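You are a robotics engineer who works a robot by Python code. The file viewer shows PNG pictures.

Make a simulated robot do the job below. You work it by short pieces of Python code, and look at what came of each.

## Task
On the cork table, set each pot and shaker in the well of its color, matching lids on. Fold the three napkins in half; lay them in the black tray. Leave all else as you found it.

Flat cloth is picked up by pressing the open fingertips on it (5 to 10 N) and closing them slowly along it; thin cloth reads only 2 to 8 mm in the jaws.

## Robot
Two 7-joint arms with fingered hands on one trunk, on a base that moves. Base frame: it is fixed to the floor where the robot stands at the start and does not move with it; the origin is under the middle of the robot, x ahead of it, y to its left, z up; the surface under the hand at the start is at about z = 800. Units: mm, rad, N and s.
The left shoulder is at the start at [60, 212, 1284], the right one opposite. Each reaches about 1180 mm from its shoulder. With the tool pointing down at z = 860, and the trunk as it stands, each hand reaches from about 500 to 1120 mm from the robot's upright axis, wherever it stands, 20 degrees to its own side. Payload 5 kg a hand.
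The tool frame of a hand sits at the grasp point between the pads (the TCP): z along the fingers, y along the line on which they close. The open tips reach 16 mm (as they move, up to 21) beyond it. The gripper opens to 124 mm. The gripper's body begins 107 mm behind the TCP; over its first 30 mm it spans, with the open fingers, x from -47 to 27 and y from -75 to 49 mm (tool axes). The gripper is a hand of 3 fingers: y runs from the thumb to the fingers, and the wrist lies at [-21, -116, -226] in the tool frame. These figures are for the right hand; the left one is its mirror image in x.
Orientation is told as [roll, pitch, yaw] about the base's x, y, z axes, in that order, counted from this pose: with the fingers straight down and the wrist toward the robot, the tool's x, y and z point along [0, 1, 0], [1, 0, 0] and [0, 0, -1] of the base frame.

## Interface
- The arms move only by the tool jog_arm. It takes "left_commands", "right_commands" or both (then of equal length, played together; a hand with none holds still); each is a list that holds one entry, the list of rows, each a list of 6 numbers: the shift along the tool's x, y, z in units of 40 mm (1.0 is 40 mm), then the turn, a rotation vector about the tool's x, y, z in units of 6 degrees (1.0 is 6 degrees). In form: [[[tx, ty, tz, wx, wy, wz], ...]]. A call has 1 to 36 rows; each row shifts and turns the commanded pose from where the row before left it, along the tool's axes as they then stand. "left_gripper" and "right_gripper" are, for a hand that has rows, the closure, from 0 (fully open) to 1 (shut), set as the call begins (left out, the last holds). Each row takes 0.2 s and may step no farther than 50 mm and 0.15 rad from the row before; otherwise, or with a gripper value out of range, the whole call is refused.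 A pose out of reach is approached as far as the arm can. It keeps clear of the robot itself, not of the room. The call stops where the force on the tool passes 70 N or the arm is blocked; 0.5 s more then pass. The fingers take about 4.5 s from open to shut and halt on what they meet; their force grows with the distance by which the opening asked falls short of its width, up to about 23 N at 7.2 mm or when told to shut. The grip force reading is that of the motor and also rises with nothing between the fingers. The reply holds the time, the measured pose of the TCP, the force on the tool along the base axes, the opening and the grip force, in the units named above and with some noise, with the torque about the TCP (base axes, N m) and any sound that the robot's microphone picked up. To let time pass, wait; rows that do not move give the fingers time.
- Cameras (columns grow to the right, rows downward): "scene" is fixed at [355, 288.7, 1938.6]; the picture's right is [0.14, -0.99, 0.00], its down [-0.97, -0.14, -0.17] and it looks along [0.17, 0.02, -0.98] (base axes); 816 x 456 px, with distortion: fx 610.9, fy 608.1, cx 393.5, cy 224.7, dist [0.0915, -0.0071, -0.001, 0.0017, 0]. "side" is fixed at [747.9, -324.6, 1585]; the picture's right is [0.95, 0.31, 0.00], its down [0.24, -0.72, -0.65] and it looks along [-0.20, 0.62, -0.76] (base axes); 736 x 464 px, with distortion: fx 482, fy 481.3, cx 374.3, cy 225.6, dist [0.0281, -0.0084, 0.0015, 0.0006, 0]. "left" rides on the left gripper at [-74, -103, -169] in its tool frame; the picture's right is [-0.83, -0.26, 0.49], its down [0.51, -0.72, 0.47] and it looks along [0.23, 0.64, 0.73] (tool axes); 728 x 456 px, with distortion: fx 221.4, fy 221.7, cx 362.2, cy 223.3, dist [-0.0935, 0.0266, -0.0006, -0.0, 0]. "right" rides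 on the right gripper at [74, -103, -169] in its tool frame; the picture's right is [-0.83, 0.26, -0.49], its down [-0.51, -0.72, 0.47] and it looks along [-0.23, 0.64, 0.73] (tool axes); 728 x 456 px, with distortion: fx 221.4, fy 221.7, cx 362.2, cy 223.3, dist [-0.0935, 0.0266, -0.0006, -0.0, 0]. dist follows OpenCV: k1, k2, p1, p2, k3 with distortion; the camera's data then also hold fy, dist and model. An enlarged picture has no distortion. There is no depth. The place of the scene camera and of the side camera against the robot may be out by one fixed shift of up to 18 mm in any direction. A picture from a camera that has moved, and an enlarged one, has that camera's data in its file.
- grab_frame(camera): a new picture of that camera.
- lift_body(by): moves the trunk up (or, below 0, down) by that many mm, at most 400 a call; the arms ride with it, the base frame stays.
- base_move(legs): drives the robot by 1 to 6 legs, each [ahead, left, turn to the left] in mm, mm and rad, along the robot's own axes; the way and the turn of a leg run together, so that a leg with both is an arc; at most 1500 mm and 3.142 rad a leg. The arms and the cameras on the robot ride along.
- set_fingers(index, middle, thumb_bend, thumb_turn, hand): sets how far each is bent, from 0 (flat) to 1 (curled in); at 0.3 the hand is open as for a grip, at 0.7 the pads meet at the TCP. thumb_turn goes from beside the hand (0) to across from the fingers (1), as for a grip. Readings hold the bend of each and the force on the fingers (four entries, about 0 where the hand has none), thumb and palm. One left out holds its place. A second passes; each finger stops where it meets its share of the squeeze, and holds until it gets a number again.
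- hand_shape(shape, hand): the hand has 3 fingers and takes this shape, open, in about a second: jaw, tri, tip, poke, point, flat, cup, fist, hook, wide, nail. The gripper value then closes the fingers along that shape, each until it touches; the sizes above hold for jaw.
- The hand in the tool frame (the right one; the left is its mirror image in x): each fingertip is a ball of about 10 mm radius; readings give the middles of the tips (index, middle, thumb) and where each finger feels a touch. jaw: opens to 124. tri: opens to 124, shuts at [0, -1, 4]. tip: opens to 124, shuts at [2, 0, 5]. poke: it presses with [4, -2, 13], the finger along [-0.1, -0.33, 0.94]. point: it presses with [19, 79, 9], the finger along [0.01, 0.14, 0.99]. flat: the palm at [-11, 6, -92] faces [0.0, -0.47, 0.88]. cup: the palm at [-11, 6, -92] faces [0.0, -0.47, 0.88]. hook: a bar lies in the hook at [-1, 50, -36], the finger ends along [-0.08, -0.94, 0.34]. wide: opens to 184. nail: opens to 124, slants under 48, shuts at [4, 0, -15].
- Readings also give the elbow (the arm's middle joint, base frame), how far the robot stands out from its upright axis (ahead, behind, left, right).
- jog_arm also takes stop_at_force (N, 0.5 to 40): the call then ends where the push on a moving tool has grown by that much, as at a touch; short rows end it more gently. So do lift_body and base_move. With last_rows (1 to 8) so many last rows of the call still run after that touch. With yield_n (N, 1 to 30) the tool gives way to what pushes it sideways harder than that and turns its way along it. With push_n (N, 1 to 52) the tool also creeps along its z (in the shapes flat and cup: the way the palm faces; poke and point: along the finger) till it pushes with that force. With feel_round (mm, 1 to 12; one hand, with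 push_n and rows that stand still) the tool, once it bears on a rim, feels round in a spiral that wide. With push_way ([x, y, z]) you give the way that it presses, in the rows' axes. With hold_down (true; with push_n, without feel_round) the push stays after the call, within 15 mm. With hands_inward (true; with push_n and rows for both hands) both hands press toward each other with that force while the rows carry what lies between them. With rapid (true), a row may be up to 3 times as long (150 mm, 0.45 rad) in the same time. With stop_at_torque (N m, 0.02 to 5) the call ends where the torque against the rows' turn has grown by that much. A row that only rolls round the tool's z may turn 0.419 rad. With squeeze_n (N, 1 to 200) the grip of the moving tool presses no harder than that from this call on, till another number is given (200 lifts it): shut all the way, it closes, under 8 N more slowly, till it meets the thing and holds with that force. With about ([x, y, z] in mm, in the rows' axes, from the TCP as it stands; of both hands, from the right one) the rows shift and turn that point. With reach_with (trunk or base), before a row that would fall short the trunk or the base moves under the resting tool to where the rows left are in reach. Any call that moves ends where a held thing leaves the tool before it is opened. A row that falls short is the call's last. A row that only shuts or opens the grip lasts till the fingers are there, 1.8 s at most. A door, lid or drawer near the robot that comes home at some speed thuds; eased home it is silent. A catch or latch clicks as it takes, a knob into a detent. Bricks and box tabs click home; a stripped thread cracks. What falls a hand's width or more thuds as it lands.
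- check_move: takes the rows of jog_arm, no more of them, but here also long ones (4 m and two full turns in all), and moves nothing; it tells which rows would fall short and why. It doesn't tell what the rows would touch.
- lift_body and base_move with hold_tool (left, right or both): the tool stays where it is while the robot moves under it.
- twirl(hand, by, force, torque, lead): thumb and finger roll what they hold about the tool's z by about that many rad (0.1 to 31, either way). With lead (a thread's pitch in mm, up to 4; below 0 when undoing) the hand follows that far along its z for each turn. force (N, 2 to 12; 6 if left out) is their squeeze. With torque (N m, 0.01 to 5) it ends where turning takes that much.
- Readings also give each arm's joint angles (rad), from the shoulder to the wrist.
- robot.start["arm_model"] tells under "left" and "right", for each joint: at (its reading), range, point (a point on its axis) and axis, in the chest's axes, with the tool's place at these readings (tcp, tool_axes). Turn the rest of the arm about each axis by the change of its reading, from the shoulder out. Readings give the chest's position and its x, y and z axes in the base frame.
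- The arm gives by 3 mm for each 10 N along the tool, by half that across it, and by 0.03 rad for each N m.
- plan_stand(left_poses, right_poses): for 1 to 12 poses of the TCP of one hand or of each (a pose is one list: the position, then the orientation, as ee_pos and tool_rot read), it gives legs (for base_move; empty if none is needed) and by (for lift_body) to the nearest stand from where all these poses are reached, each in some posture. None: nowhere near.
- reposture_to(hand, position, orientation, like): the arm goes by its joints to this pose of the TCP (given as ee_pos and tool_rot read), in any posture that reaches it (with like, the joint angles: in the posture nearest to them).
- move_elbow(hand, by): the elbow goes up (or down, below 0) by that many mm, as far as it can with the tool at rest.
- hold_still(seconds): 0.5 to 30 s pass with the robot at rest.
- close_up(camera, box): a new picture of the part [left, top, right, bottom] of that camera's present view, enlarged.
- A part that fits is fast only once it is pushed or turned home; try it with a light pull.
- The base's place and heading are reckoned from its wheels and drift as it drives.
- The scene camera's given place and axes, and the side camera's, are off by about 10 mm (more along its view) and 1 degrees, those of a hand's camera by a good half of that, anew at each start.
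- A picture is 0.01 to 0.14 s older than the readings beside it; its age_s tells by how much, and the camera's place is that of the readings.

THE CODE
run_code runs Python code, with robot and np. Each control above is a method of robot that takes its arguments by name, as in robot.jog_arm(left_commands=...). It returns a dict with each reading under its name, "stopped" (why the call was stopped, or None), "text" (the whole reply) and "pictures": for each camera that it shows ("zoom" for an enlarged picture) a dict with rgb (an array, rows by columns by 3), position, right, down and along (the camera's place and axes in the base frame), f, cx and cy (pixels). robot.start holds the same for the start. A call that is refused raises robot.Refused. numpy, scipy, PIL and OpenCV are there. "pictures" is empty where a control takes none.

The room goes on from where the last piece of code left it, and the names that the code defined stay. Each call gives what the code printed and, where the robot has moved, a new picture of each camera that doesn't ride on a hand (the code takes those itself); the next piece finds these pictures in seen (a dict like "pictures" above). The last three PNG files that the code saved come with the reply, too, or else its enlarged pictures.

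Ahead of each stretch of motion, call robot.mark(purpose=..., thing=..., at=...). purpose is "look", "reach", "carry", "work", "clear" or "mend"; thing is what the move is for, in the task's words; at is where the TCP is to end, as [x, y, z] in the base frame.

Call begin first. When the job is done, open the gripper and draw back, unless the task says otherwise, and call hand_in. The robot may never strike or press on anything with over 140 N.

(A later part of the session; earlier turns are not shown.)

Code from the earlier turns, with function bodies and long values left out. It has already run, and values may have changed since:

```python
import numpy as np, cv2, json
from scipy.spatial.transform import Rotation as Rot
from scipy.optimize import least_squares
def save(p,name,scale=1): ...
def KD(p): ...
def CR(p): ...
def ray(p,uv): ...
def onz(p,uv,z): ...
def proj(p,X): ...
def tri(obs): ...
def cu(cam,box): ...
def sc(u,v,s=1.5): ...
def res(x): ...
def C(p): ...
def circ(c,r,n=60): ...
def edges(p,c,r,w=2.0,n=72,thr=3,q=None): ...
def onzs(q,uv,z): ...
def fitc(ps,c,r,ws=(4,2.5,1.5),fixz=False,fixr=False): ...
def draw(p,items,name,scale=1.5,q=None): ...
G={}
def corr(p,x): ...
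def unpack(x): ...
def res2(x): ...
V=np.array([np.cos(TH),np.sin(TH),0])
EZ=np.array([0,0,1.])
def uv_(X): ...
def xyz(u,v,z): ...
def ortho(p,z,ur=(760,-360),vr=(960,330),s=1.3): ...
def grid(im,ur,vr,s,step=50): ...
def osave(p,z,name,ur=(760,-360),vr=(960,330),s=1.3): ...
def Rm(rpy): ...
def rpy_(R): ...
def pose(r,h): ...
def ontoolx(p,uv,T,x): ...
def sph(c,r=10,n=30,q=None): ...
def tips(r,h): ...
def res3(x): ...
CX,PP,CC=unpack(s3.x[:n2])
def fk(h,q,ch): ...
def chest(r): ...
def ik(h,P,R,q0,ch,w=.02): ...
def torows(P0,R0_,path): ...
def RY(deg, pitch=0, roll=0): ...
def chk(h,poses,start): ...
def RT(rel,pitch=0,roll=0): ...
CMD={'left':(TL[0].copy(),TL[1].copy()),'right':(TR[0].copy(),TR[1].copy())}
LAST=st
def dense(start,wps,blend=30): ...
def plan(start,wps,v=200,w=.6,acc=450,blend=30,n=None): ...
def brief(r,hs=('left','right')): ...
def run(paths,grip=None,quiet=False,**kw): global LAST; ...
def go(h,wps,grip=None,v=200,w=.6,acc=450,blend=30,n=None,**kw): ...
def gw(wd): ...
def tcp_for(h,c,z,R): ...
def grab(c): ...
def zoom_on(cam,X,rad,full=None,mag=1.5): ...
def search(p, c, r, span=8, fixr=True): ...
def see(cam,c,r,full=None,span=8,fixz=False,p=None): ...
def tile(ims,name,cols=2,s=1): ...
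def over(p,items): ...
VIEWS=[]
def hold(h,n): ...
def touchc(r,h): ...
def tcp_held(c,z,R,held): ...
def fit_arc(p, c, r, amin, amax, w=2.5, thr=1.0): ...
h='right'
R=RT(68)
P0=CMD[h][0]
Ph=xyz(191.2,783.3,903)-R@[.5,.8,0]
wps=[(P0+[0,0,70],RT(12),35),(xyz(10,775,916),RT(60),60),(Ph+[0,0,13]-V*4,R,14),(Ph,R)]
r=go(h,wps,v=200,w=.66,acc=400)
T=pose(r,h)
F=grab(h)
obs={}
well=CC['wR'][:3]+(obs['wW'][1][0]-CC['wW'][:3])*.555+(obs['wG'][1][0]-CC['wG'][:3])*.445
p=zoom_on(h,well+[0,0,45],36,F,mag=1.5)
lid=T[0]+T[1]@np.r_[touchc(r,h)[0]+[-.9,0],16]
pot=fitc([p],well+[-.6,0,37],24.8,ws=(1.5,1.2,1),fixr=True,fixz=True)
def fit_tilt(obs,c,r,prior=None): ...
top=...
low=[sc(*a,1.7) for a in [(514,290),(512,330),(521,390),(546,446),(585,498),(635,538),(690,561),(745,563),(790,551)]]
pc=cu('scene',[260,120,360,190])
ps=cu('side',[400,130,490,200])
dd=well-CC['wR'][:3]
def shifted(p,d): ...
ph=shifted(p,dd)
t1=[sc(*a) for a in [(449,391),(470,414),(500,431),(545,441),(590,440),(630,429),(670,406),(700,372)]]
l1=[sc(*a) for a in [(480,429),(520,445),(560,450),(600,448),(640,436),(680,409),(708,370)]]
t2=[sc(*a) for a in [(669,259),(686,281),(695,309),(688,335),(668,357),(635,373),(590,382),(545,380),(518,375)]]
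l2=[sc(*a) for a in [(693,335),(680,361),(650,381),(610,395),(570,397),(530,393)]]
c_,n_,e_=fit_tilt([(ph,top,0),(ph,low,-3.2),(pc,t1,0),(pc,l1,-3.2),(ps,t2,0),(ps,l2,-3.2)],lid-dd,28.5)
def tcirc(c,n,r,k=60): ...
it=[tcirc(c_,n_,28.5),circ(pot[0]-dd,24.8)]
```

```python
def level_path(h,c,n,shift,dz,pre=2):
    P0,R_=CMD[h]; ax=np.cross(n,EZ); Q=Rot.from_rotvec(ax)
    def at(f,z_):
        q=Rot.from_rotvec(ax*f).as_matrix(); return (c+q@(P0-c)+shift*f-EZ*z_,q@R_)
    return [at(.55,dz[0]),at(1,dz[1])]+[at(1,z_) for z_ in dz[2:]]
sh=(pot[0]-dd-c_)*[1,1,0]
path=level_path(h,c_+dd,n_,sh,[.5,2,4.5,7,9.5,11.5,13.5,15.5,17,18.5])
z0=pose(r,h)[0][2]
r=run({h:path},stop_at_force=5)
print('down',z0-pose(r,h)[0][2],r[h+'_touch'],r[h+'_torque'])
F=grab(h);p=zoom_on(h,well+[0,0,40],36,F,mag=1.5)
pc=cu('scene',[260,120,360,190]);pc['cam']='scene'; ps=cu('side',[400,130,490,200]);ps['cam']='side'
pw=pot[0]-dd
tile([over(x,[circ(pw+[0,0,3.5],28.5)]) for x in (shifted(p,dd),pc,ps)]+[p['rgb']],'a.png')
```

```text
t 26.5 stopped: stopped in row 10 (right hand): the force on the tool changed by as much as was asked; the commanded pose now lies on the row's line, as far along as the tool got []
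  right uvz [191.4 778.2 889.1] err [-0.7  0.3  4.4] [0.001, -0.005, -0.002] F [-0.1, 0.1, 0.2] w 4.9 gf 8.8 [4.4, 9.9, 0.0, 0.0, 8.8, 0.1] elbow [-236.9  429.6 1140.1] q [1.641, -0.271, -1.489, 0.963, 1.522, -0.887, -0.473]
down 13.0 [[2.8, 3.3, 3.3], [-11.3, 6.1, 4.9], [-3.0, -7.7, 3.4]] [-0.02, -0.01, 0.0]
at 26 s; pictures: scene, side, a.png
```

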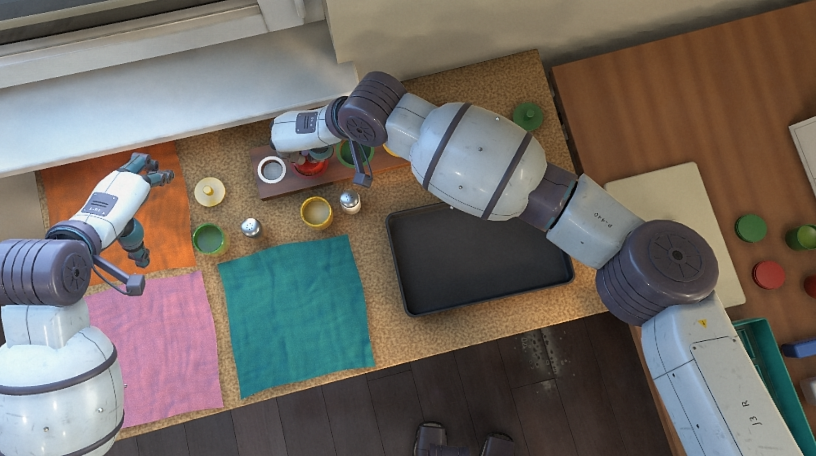

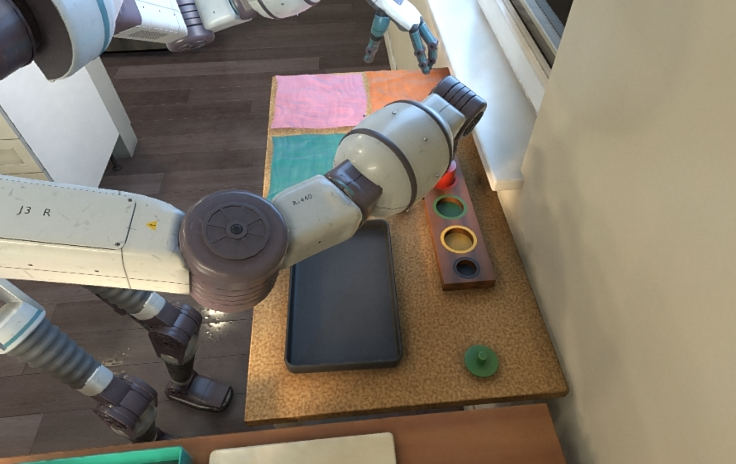

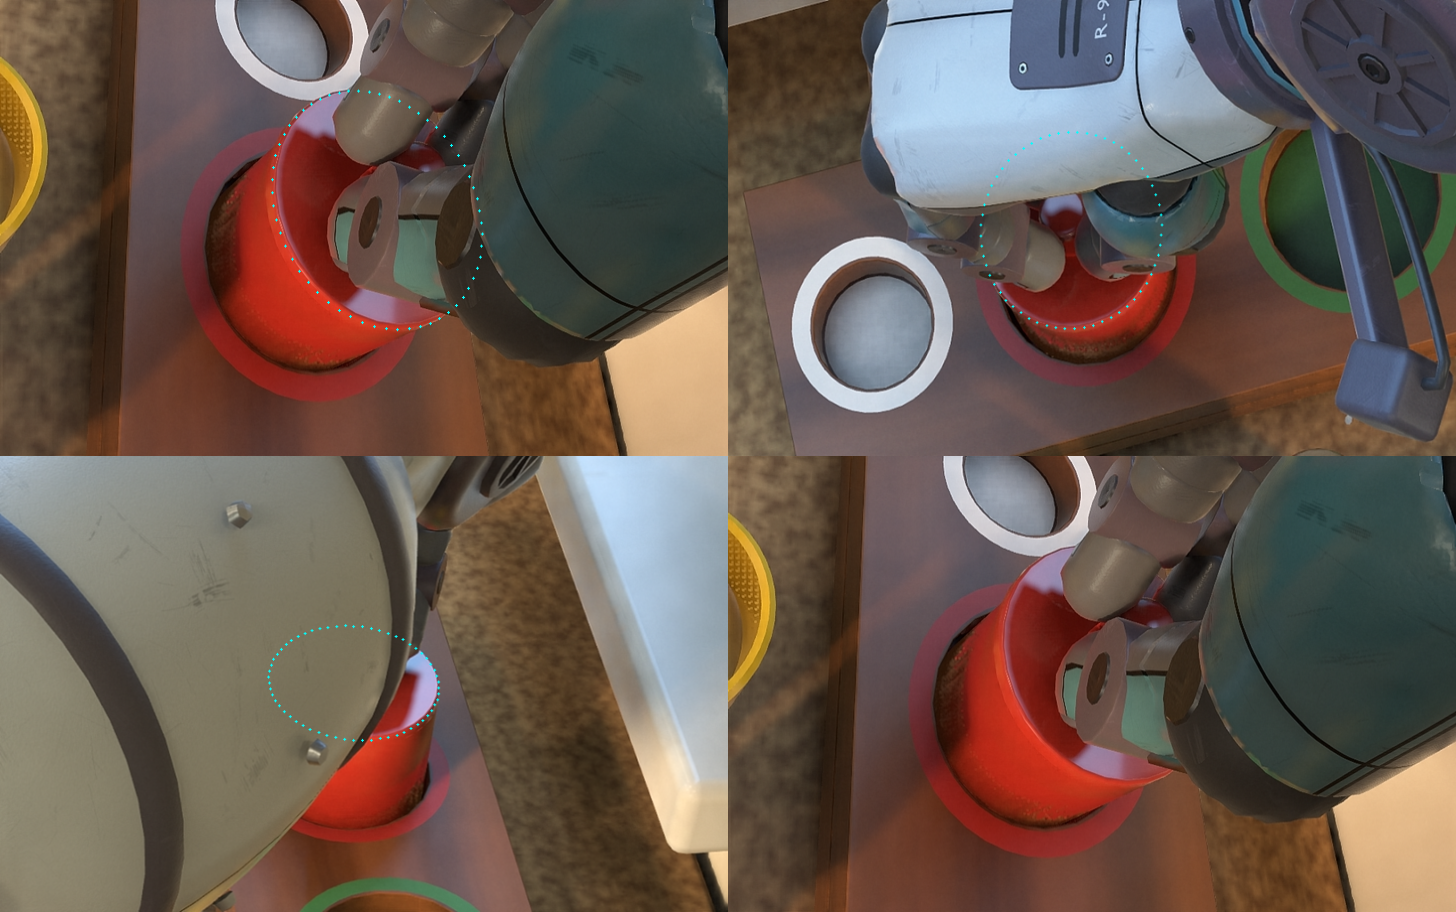

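```python
P0,R_=CMD[h]; R=RT(25); Pg=tcp_for(h,G['pY'][0]+[-1,4,0],893,R)
wps=[(P0+[0,0,34],R_,14),(Pg+[0,0,28],RT(30),22),(Pg,R)]
path=plan(CMD[h],wps,v=170,w=.6,acc=400)
print(chk(h,path+[(Pg-[0,0,50],R)],CMD[h])['text'])
robot.mark(purpose='clear',thing='red lid',at=[float(a) for a in P0+[0,0,34]])
r=run({h:hold(h,1)},grip=gw(22))
robot.mark(purpose='reach',thing='yellow pot',at=[float(Pg[0]),float(Pg[1]),845.])
r=run({h:path},grip=gw(70))
F=grab(h); obs={}; ims=[]
for n in ['wW']:
    p,f=see(h,CC[n][:3]+[-1,4,0],CC[n][3],F,span=5); print(n,f,'diff',f[0]-CC[n][:3]); ims.append(over(p,[circ(f[0],f[1])])); obs[n]=(p,f)
dd=f[0]-CC['wW'][:3]
p,f=see(h,G['pY'][0]+dd,27.8,F,span=1.5); print(f,f[0]-G['pY'][0]); ims.append(over(p,[circ(f[0],f[1])])); obs['pY']=(p,f)
ims.append(zoom_on(h,CC['wR'][:3]+[0,0,35],35,F)['rgb']); ims.append(F['rgb'])
VIEWS.append((h,r,obs)); tile(ims,'a.png')
```

```text
every row is in reach
right fingertips at the last pose, as now bent (base frame): [[548.0, 461.0, 838.0], [569.0, 448.0, 837.0], [539.0, 440.0, 839.0]]
t 27.9 stopped: None []
  right uvz [191.3 778.2 888.9] err [ 0.1  0.  -0.2] [0.001, -0.005, -0.002] F [-0.1, 0.2, -0.1] w 24.7 gf 0.1 [0.0, 0.0, 0.0, 0.1, 0.0, 0.0] elbow [-236.9  429.6 1140.1] q [1.641, -0.271, -1.489, 0.963, 1.522, -0.887, -0.473]
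t 30.3 stopped: None []
  right uvz [198.8 682.1 892.2] err [ 0.  -0.4 -0.8] [-0.002, 0.001, -0.001] F [-0.3, 0.2, -0.1] w 67.6 gf 0.0 [0.0, 0.1, 0.1, 0.1, 0.0, 0.1] elbow [-280.   424.2 1134.9] q [1.648, -0.178, -1.616, 1.487, 0.742, -1.145, 0.951]
wW (array([620.6, 545.8, 830. ]), np.float64(26.295822547447056), np.float64(0.0561960234904717), [64]) diff [-2.6  3.4 -0.5]
(array([549.9, 447.1, 854.7]), np.float64(27.799990062048423), np.float64(0.052290504377914715), [63]) [-3.3  2.5  0.9]
at 30 s; pictures: scene, side, a.png
```

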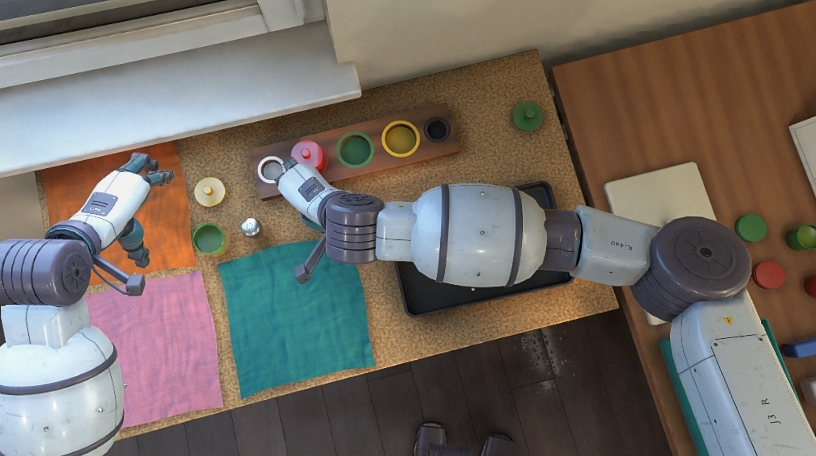

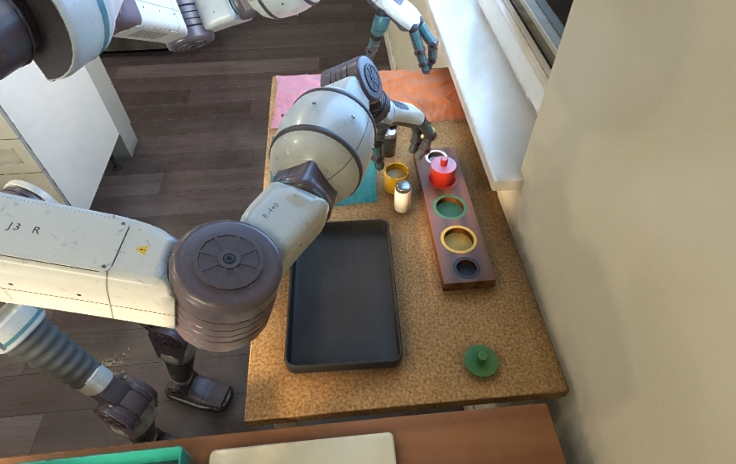

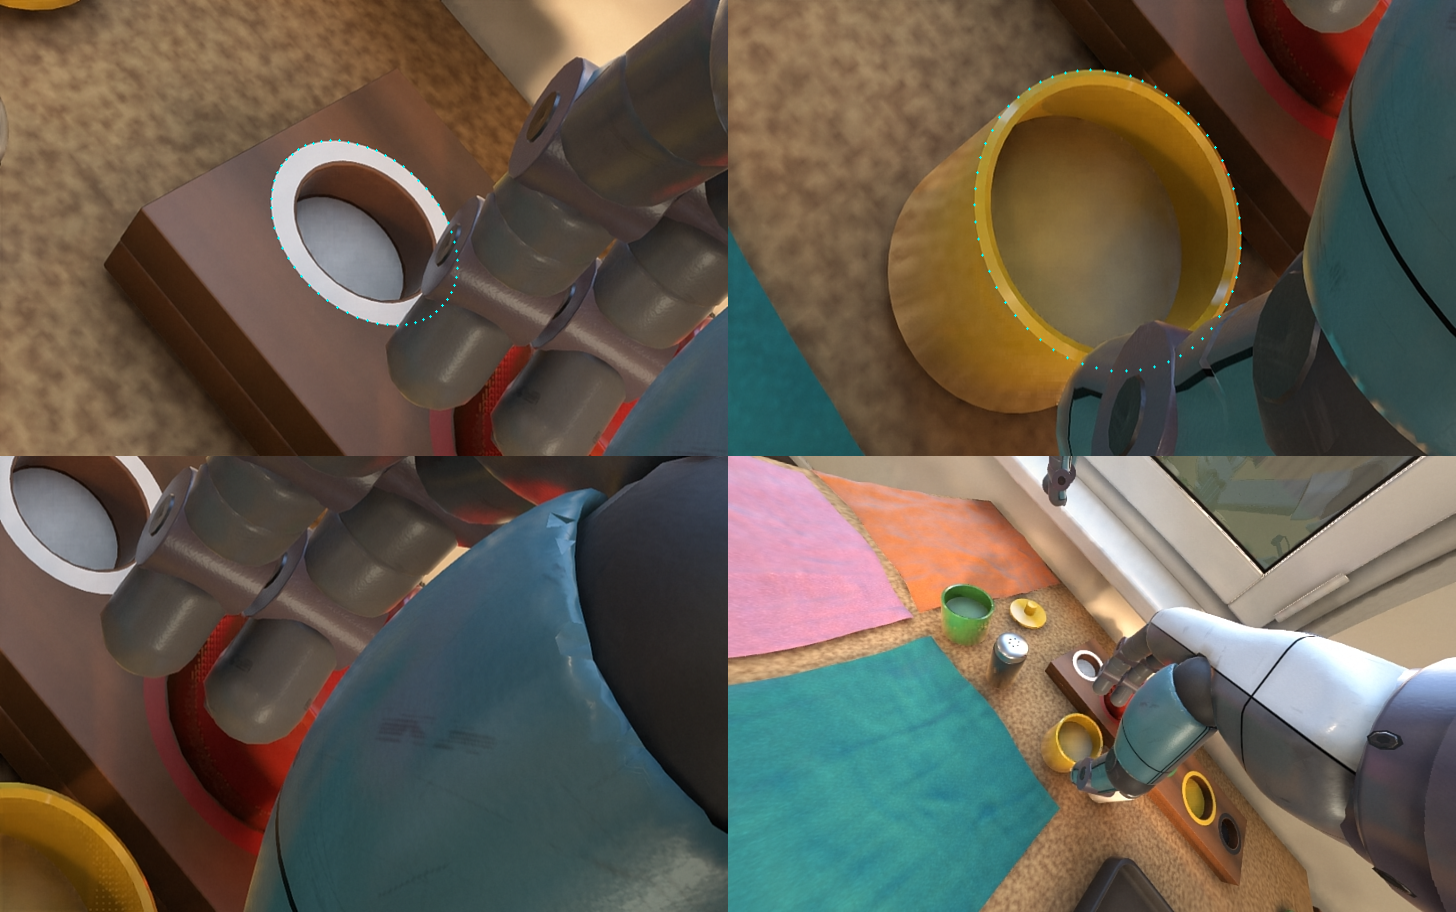

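```python
c=obs['pY'][1][0]+[.3,-.4,0]; R=RT(35)
P=np.r_[c[:2]-(R@[-4,-1.2,0])[:2],845]
r=go(h,[(np.r_[P[:2],872],R),(P,R)],v=90,acc=300,blend=10)
r=run({h:hold(h,1)},grip=1,squeeze_n=12)
print(r[h+'_fingertips'],r[h+'_touch'],touchc(r,h))
ps=cu('side',[380,130,480,220]);ps['cam']='side'; save(ps,'a.png',1.5)
```

```text
t 31.6 stopped: None []
  right uvz [198.1 679.6 843.5] err [-0.3 -0.6 -1.5] [0.001, -0.003, 0.003] F [-0.3, 0.1, 0.1] w 67.6 gf 0.0 [0.1, 0.0, 0.1, 0.1, 0.0, 0.0] elbow [-285.6  408.6 1097.2] q [1.562, -0.155, -1.616, 1.438, 0.761, -1.018, 0.714]
t 33.3 stopped: None []
  right uvz [198.3 679.9 843.7] err [-0.1 -0.3 -1.3] [0.001, -0.003, 0.001] F [-0.5, 0.2, 0.1] w 48.3 gf 12.0 [6.4, 2.6, 0.1, 0.0, 9.6, 0.0] elbow [-285.6  408.6 1097.2] q [1.562, -0.155, -1.616, 1.438, 0.761, -1.018, 0.716]
[[9.2, 33.7, 4.1], [-16.0, 31.1, 3.6], [0.6, -35.0, 2.7]] [[6.3, 26.2, 5.0], [-11.1, 25.6, 4.1], [-0.5, -27.5, 3.0]] (array([-1.5, -0.1]), np.float64(27.426012079200724))
at 33 s; pictures: scene, side, a.png
```

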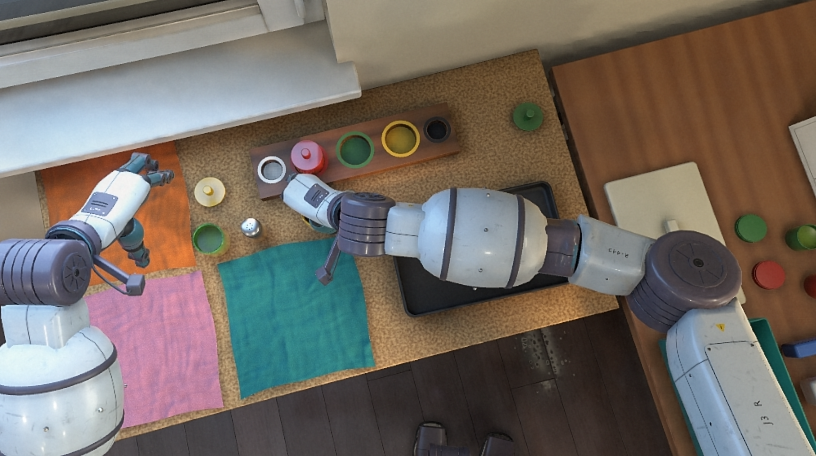

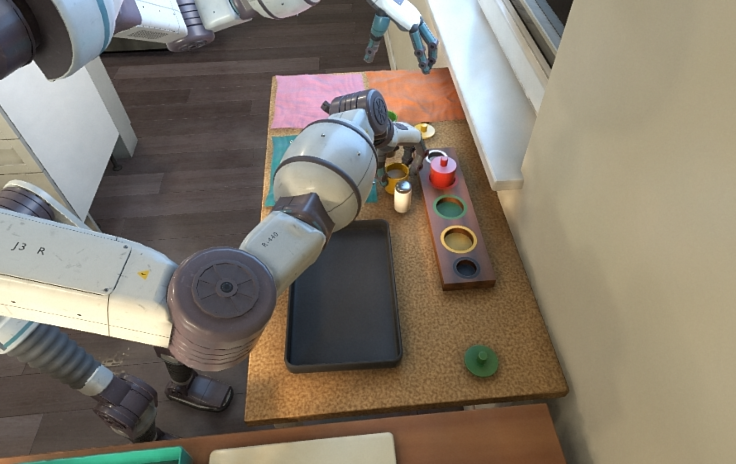

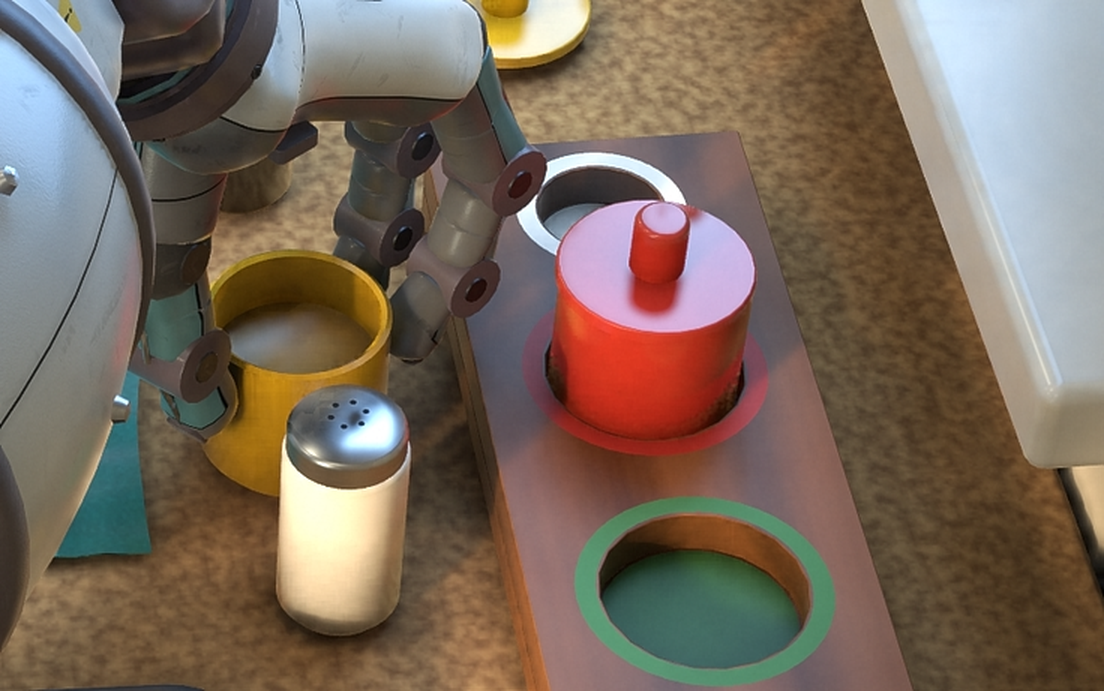

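```python
held=np.r_[touchc(r,h)[0]+[-.9,0],-10.3]; zg=pose(r,h)[0][2]
R=RT(10); P0=CMD[h][0]; Ph=tcp_held(CC['wY'][:3]+[0,3,0],zg+28.5+10,R,held)
wps=[(np.r_[P0[:2],936],CMD[h][1],22),(np.r_[Ph[:2],932],R,40),(Ph,R)]
robot.mark(purpose='carry',thing='yellow pot',at=[float(Ph[0]),float(Ph[1]),857.])
r=go(h,wps,v=160,w=.6,acc=300)
def wells_seen(h,ns,guess,F):
    ds={}; obs={}
    for n in ns:
        p,f=see(h,CC[n][:3]+guess,CC[n][3],F,span=5); ds[n]=f[0]-CC[n][:3]; print(n,'diff',ds[n],round(f[2],2),f[3]); obs[n]=(p,f)
    VIEWS.append((h,LAST,obs)); return ds
T=pose(r,h);F=grab(h)
ds=wells_seen(h,['wG','wR'][:1],[0,3,0],F)
well=CC['wY'][:3]+ds['wG']
p=zoom_on(h,well+[0,0,25],40,F,mag=1.6)
def pot_report(h,p,well,c0):
    f=fitc([p],c0,24.8,ws=(1.6,1.2,1),fixr=True,fixz=True); fb=fit_arc(p,c0-[0,0,47.3],27.8,-80,40); w2=fit_arc(p,well,36.1,-90,60,w=2)
    print('touch',uv_(c0-well),'rim',uv_(f[0]-well),round(f[2],2),'foot',uv_(fb[0]-well),fb[1:],'ring',uv_(w2[0]-well),w2[1:])
    save(over(p,[circ(f[0],24.8),circ(fb[0],27.8),circ(well,36.1)]),'a.png',1.7); return f[0],fb[0],w2[0]
c0=T[0]+T[1]@np.r_[touchc(r,h)[0]+[-.9,0],-10.3]
top_,foot_,ring_=pot_report(h,p,well,c0)
```

```text
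t 36.5 stopped: None []
  right uvz [  8.6 786.5 881.2] err [ 0.3 -0.9 -1. ] [0.003, 0.002, 0.001] F [-0.2, 0.1, -1.3] w 46.7 gf 11.8 [6.8, 2.7, 0.0, 0.0, 10.1, 0.0] elbow [-375.4  395.2 1122. ] q [1.621, 0.03, -1.506, 1.403, 0.728, -1.122, 0.901]
wG diff [-1.3  3.2 -0. ] 0.05 [72]
touch [-1.9  1.2 61. ] rim [-1.   0.9 61. ] 0.21 foot [-2.6  1.  13.7] (np.float64(0.06189579814395074), 47) ring [-0.   0.1  0. ] (np.float64(0.0557096639757475), 60)
at 36 s; pictures: scene, side, a.png
```

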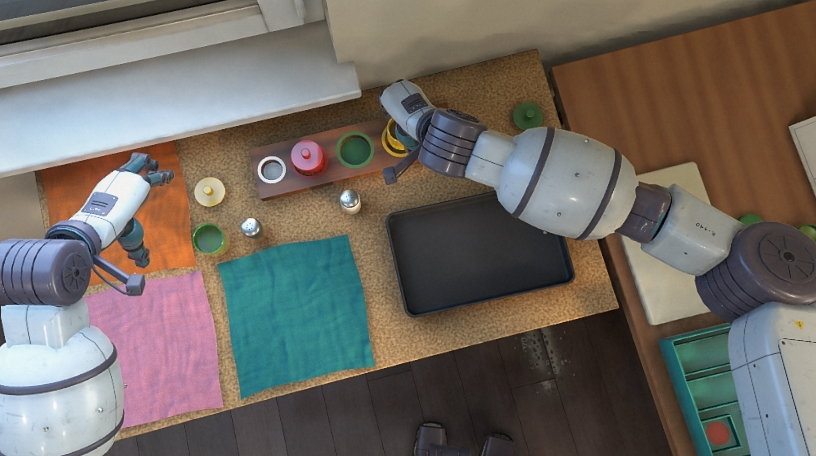

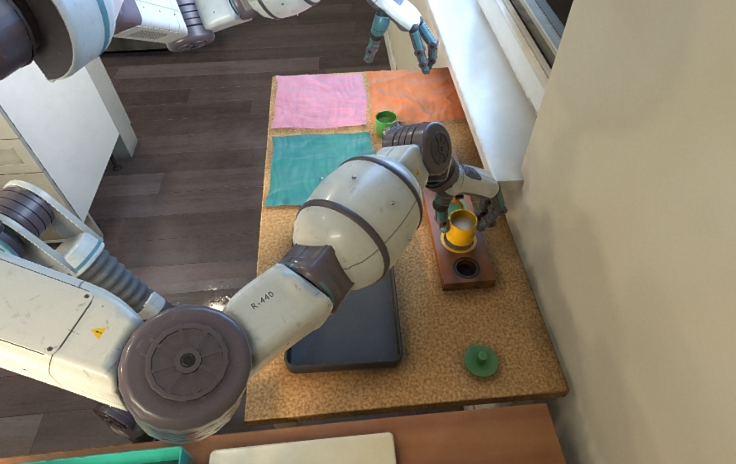

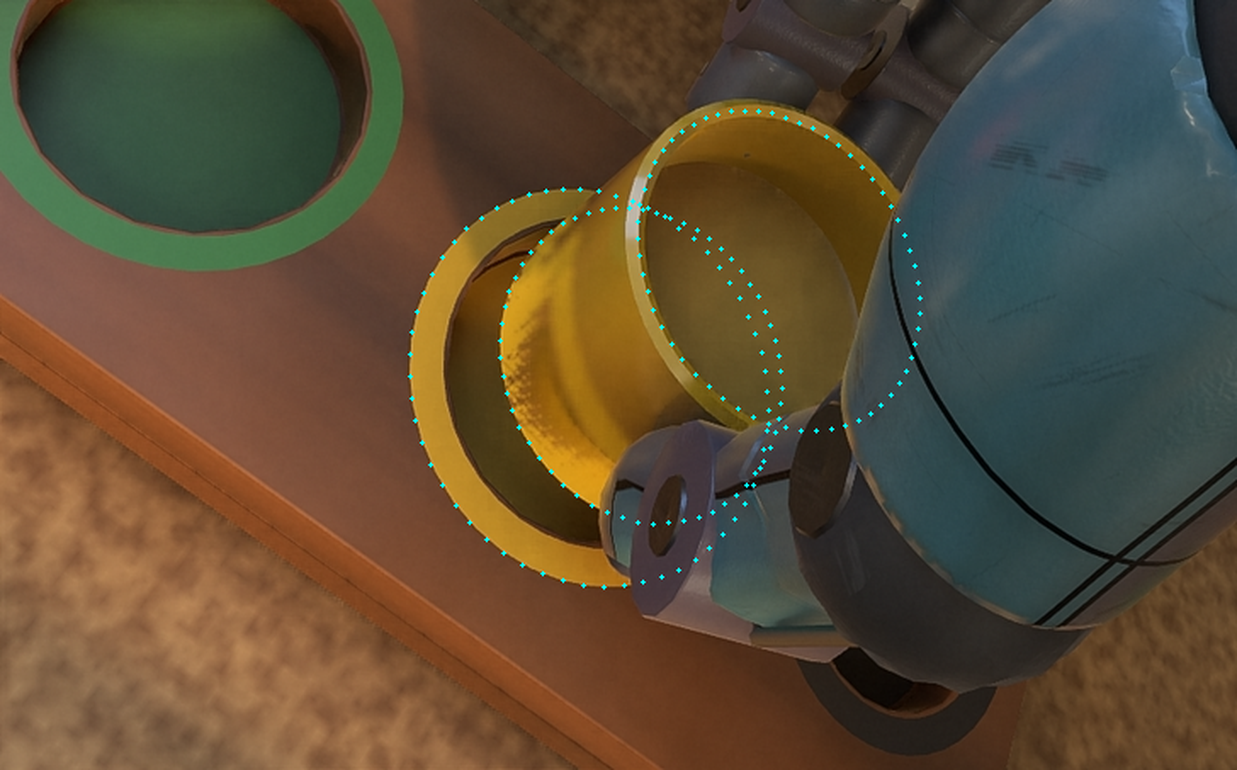

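```python
def lower(h,shift,depth,force=4):
    P0,R=CMD[h]; P=P0+shift; z0=pose(LAST,h)[0][2]
    ds=[1.5,4.5]+list(np.arange(9,depth-4,4.6)); ds+=list(np.arange(ds[-1]+3,depth+7.1,2.2))
    path=[((P0*.4+P*.6 if i==0 else P)-EZ*d,R) for i,d in enumerate(ds)]
    r=run({h:path},stop_at_force=force); print('down',z0-pose(r,h)[0][2],'expected',depth); return r
r=lower(h,xyz(2.3,-.9,0),pose(r,h)[0][2]-(zg+13.5))
ps=cu('side',[410,190,520,290]);ps['cam']='side'; save(ps,'a.png',1.3)
```

```text
t 39.0 stopped: stopped in row 10 (right hand): the force on the tool changed by as much as was asked; the commanded pose now lies on the row's line, as far along as the tool got []
  right uvz [ 11.8 785.4 856.6] err [-0.2 -0.2  4.4] [0.004, -0.0, 0.001] F [-0.1, -0.3, 1.1] w 46.7 gf 12.1 [6.9, 2.8, 0.0, 0.1, 10.5, 0.0] elbow [-369.6  391.4 1107. ] q [1.59, 0.023, -1.515, 1.382, 0.696, -1.1, 0.902]
down 24.600000000000023 expected 24.0
at 39 s; pictures: scene, side, a.png
```

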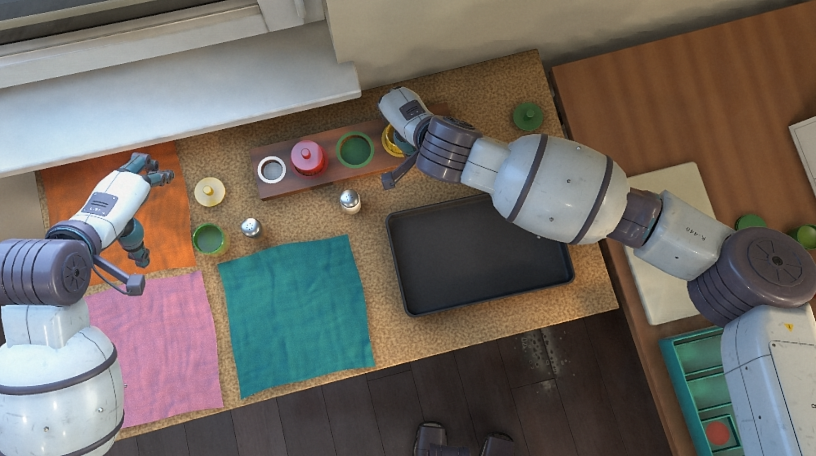

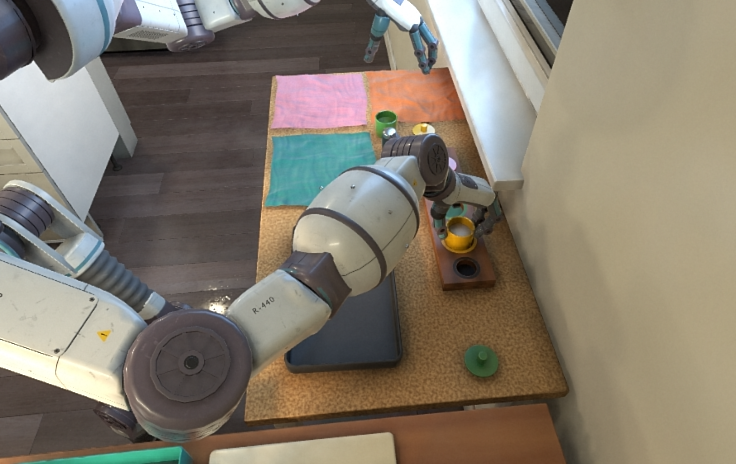

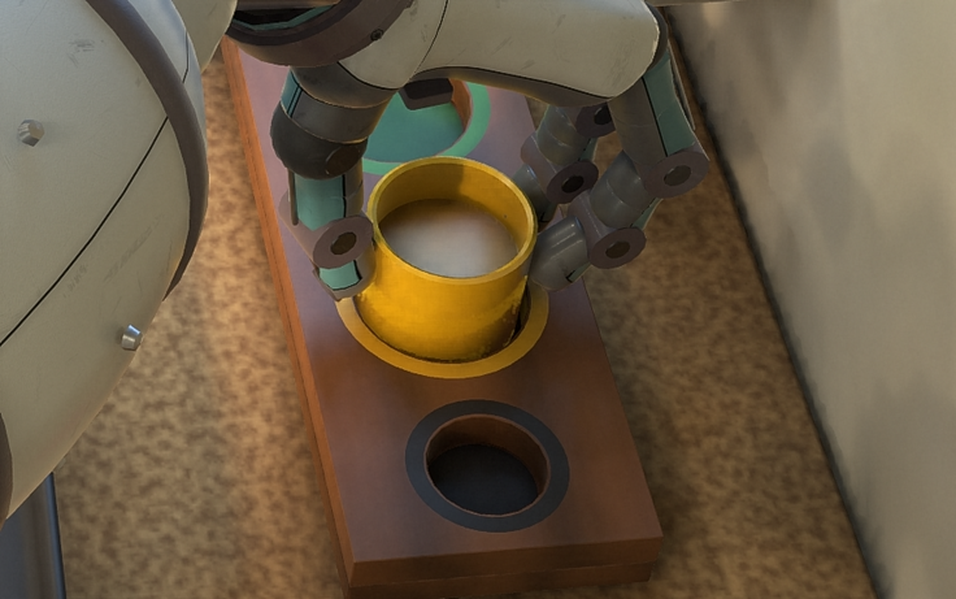

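```python
robot.mark(purpose='clear',thing='yellow pot',at=[float(a) for a in CMD[h][0]+[0,0,42]])
r=run({h:hold(h,1)},grip=gw(66))
R=RT(20); P0=CMD[h][0]; Pg=tcp_for(h,CC['lG'][:3]+[.5,2.5,0],860,R)
robot.mark(purpose='reach',thing='green lid',at=[float(Pg[0]),float(Pg[1]),828.])
r=go(h,[(P0+[0,0,46],CMD[h][1],18),(Pg+[0,0,36],R,40),(Pg,R)],v=220,acc=450)
F=grab(h); ds=wells_seen(h,['wK'],[0,2.5,0],F)
c=CC['lG'][:3]+ds['wK']
p=zoom_on(h,c,28.5,F); f=fitc([p],c,28.5,ws=(1.5,1),fixr=True,fixz=True); print(f,f[0]-c)
save(over(p,[circ(f[0],28.5),circ(f[0]+[0,0,16.5],7.4,24)]),'a.png',1.3)
```

```text
t 40.6 stopped: None []
  right uvz [ 11.7 785.3 856.2] err [ 0.  -0.1 -0.4] [0.004, -0.0, 0.001] F [-0.2, 0.0, 0.1] w 66.1 gf 0.1 [0.0, 0.0, 0.0, 0.1, 0.1, 0.0] elbow [-369.6  391.4 1107. ] q [1.588, 0.021, -1.515, 1.382, 0.695, -1.1, 0.902]
t 43.0 stopped: None []
  right uvz [-241.3  772.6  859.5] err [ 0.1  0.1 -0.5] [0.003, -0.003, -0.002] F [-0.2, 0.2, 0.1] w 65.7 gf 0.1 [0.1, 0.0, 0.0, 0.1, 0.0, 0.0] elbow [-535.9  297.4 1130. ] q [1.614, 0.424, -1.464, 1.471, 1.025, -0.88, 0.382]
wK diff [ 1.8  2.6 -1.7] 0.04 [72]
(array([809.8,  78.6, 811.5]), np.float64(28.4996812088913), np.float64(0.1242267068325198), [61]) [ 0.6 -0.2 -0. ]
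at 43 s; pictures: scene, side, a.png
```

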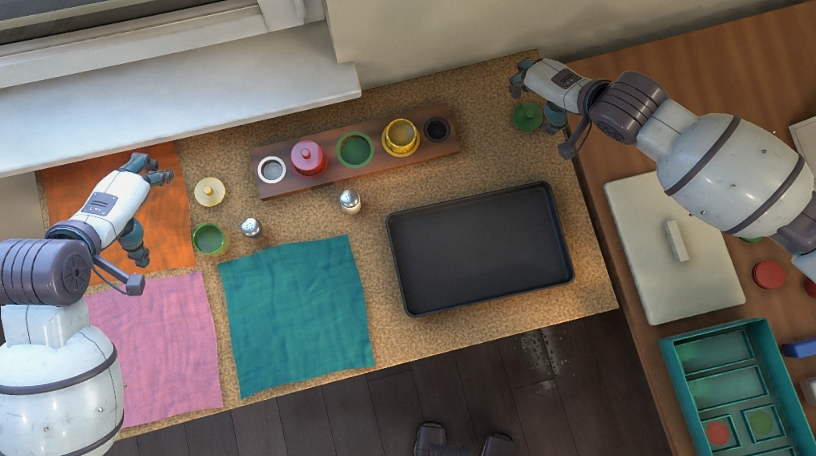

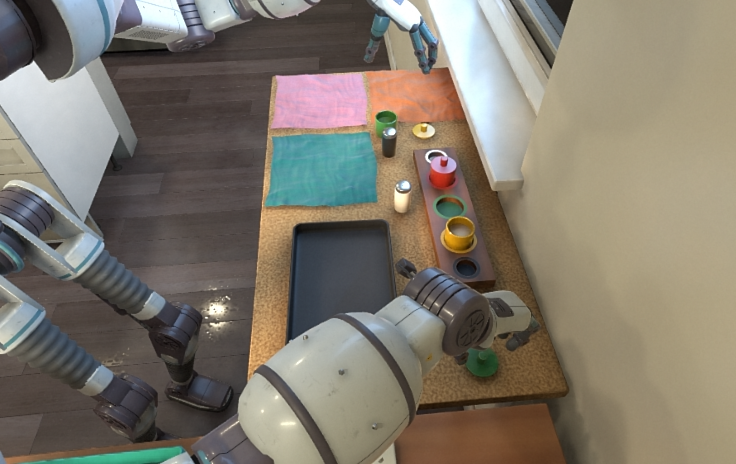

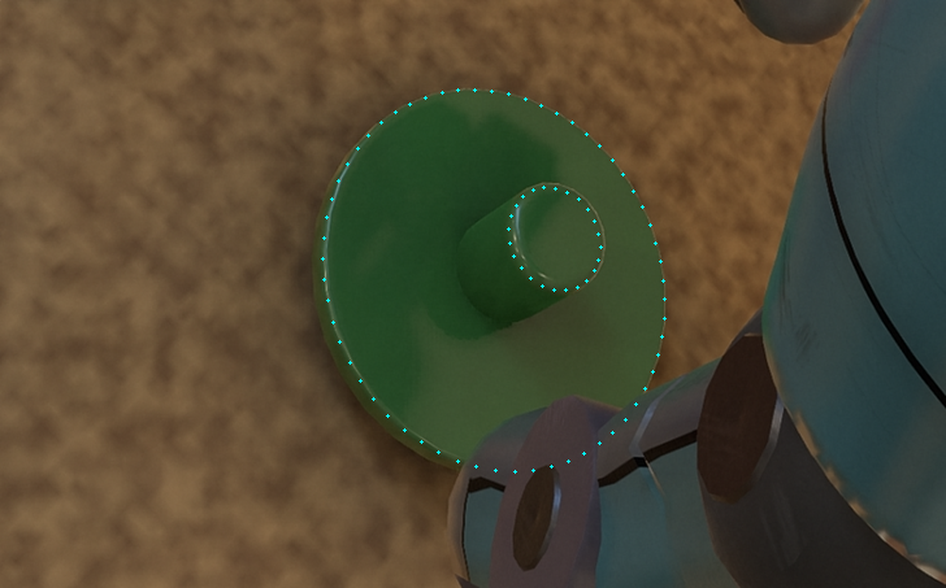

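```python
lidG=f[0].copy()
h='left'; R=RT(20); P=tcp_for(h,G['pG'][0],892,R)
robot.mark(purpose='reach',thing='green pot',at=[float(P[0]),float(P[1]),843.])
r=go(h,[(P+[0,0,30],RT(12),30),(P,R)],grip=gw(76),v=160)
F=grab(h); ds=wells_seen(h,['wW','wG'],[0,0,0],F)
p,f=see(h,G['pG'][0]+ds['wW'],27.8,F,span=2); print(f,f[0]-G['pG'][0]); obs={'pG':(p,f)}
ims=[over(p,[circ(f[0],f[1])]),F['rgb']]
p2=zoom_on(h,pose(r,h)[0],50,F); ims.append(over(p2,[sph(t,q=C(p2)) for t in tips(r,h)]))
ps=cu('side',[340,60,470,160]);ps['cam']='side'; ims.append(over(ps,[sph(t,q=C(ps)) for t in tips(r,h)]))
tile(ims,'a.png')
```

```text
t 45.2 stopped: None []
  left uvz [384.7 684.  892.1] err [0.2 0.1 0.1] [-0.002, -0.004, -0.001] F [0.3, 0.1, 0.1] w 76.8 gf 0.0 [0.0, 0.0, 0.0, 0.0, 0.0, 0.0] elbow [519.5 183.9 957. ] q [0.03, 0.744, 0.571, 2.157, 0.476, -1.511, 0.717]
wW diff [ 0.4 -2.4 -2.3] 0.05 [72]
wG diff [-0.5 -3.1 -1.3] 0.05 [47]
(array([475.2, 624.3, 851.5]), np.float64(27.799984367613554), np.float64(0.0643649334229579), [65]) [ 0.2 -1.  -2.3]
at 45 s; pictures: scene, side, a.png
```

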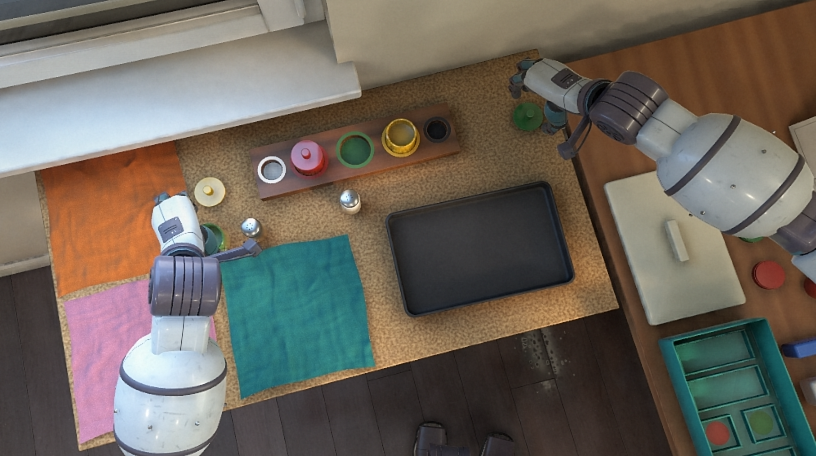

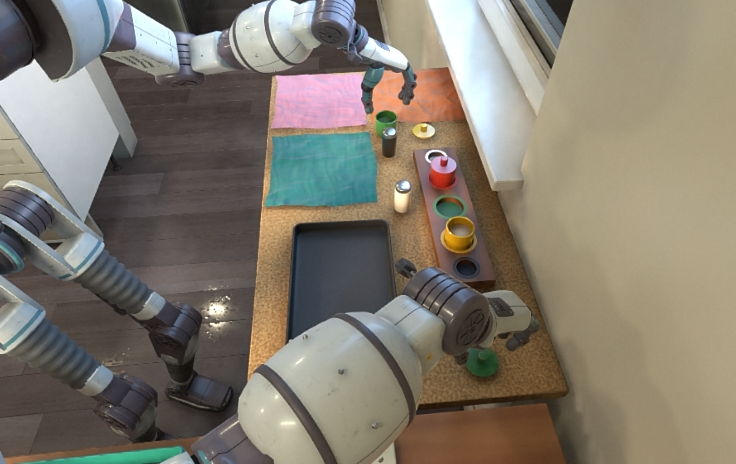

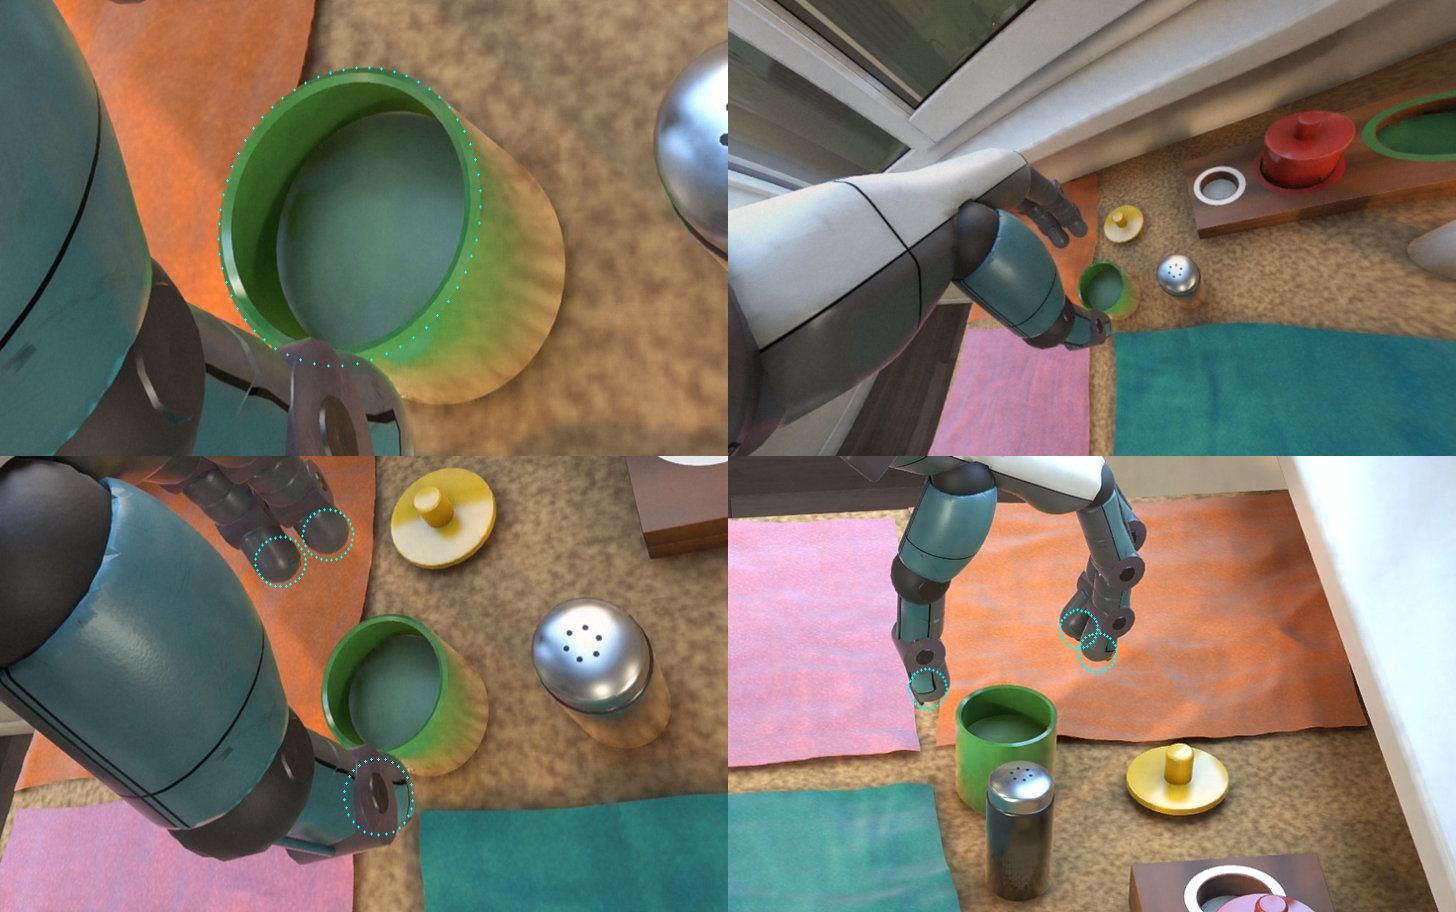

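```python
c=f[0]; R=CMD[h][1]
P=np.r_[c[:2]-(R@[3.3,-1.,0])[:2],c[2]-11.5]
r=go(h,[(np.r_[P[:2],872],R),(P,R)],v=90,acc=300,blend=10)
r=run({h:hold(h,1)},grip=1,squeeze_n=12)
print(r[h+'_fingertips'],r[h+'_touch'],touchc(r,h))
T=pose(r,h);F=grab(h); p=zoom_on(h,c-[0,0,15],36,F)
f1=fitc([p],c,24.8,ws=(2,1.2,1),fixr=True,fixz=True); print(f1,T[1].T@(f1[0]-T[0])); fb=fit_arc(p,c-[0,0,47.3],27.8,-40,80); print(fb[0]-f1[0])
save(over(p,[circ(f1[0],24.8),circ(fb[0],27.8)]),'a.png',1.3)
Pw=tcp_held(CC['wG'][:3],856,RT(35),np.array([3.3,-1,0]))
q,e,pts=ik(h,Pw,RT(35),r[h+'_joint angles'],chest(r)); print(q.round(2).tolist(),e,uv_(pts[3]),uv_(pts[5]))
```

```text
t 46.5 stopped: None []
  left uvz [384.5 684.1 840.2] err [-0.2 -0.2  0.2] [-0.002, -0.004, -0.002] F [0.4, -0.1, 0.1] w 76.8 gf 0.1 [0.1, 0.1, 0.0, 0.1, 0.1, 0.0] elbow [507.4 166.9 942.9] q [0.012, 0.695, 0.518, 2.105, 0.414, -1.415, 0.71]
t 48.5 stopped: None []
  left uvz [384.4 684.  840.1] err [-0.2 -0.3  0.1] [-0.002, -0.004, -0.002] F [0.4, -0.4, 0.0] w 46.0 gf 11.8 [6.0, 3.7, 0.0, 0.0, 10.8, 0.0] elbow [506.4 166.3 941.9] q [0.012, 0.695, 0.518, 2.105, 0.412, -1.415, 0.71]
[[-8.8, 29.8, 4.8], [16.3, 30.8, 5.0], [0.5, -36.8, 2.8]] [[-5.4, 23.7, 4.9], [12.5, 24.5, 4.4], [-0.9, -29.0, 3.2]] (array([ 4.7, -2. ]), np.float64(27.59895636105716))
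(array([474.6, 623.7, 851.5]), np.float64(24.799497621652698), np.float64(0.08903671728947415), [48]) [  3.4  -1.5 -11.5]
[  0.   -0.1 -47.3]
[0.71, 0.36, -0.08, 1.9, -0.19, -1.85, 0.97] 0.03304955014041575 [258.3 359.3 866.9] [  42.7  681.5 1081.5]
at 49 s; pictures: scene, side, a.png
```

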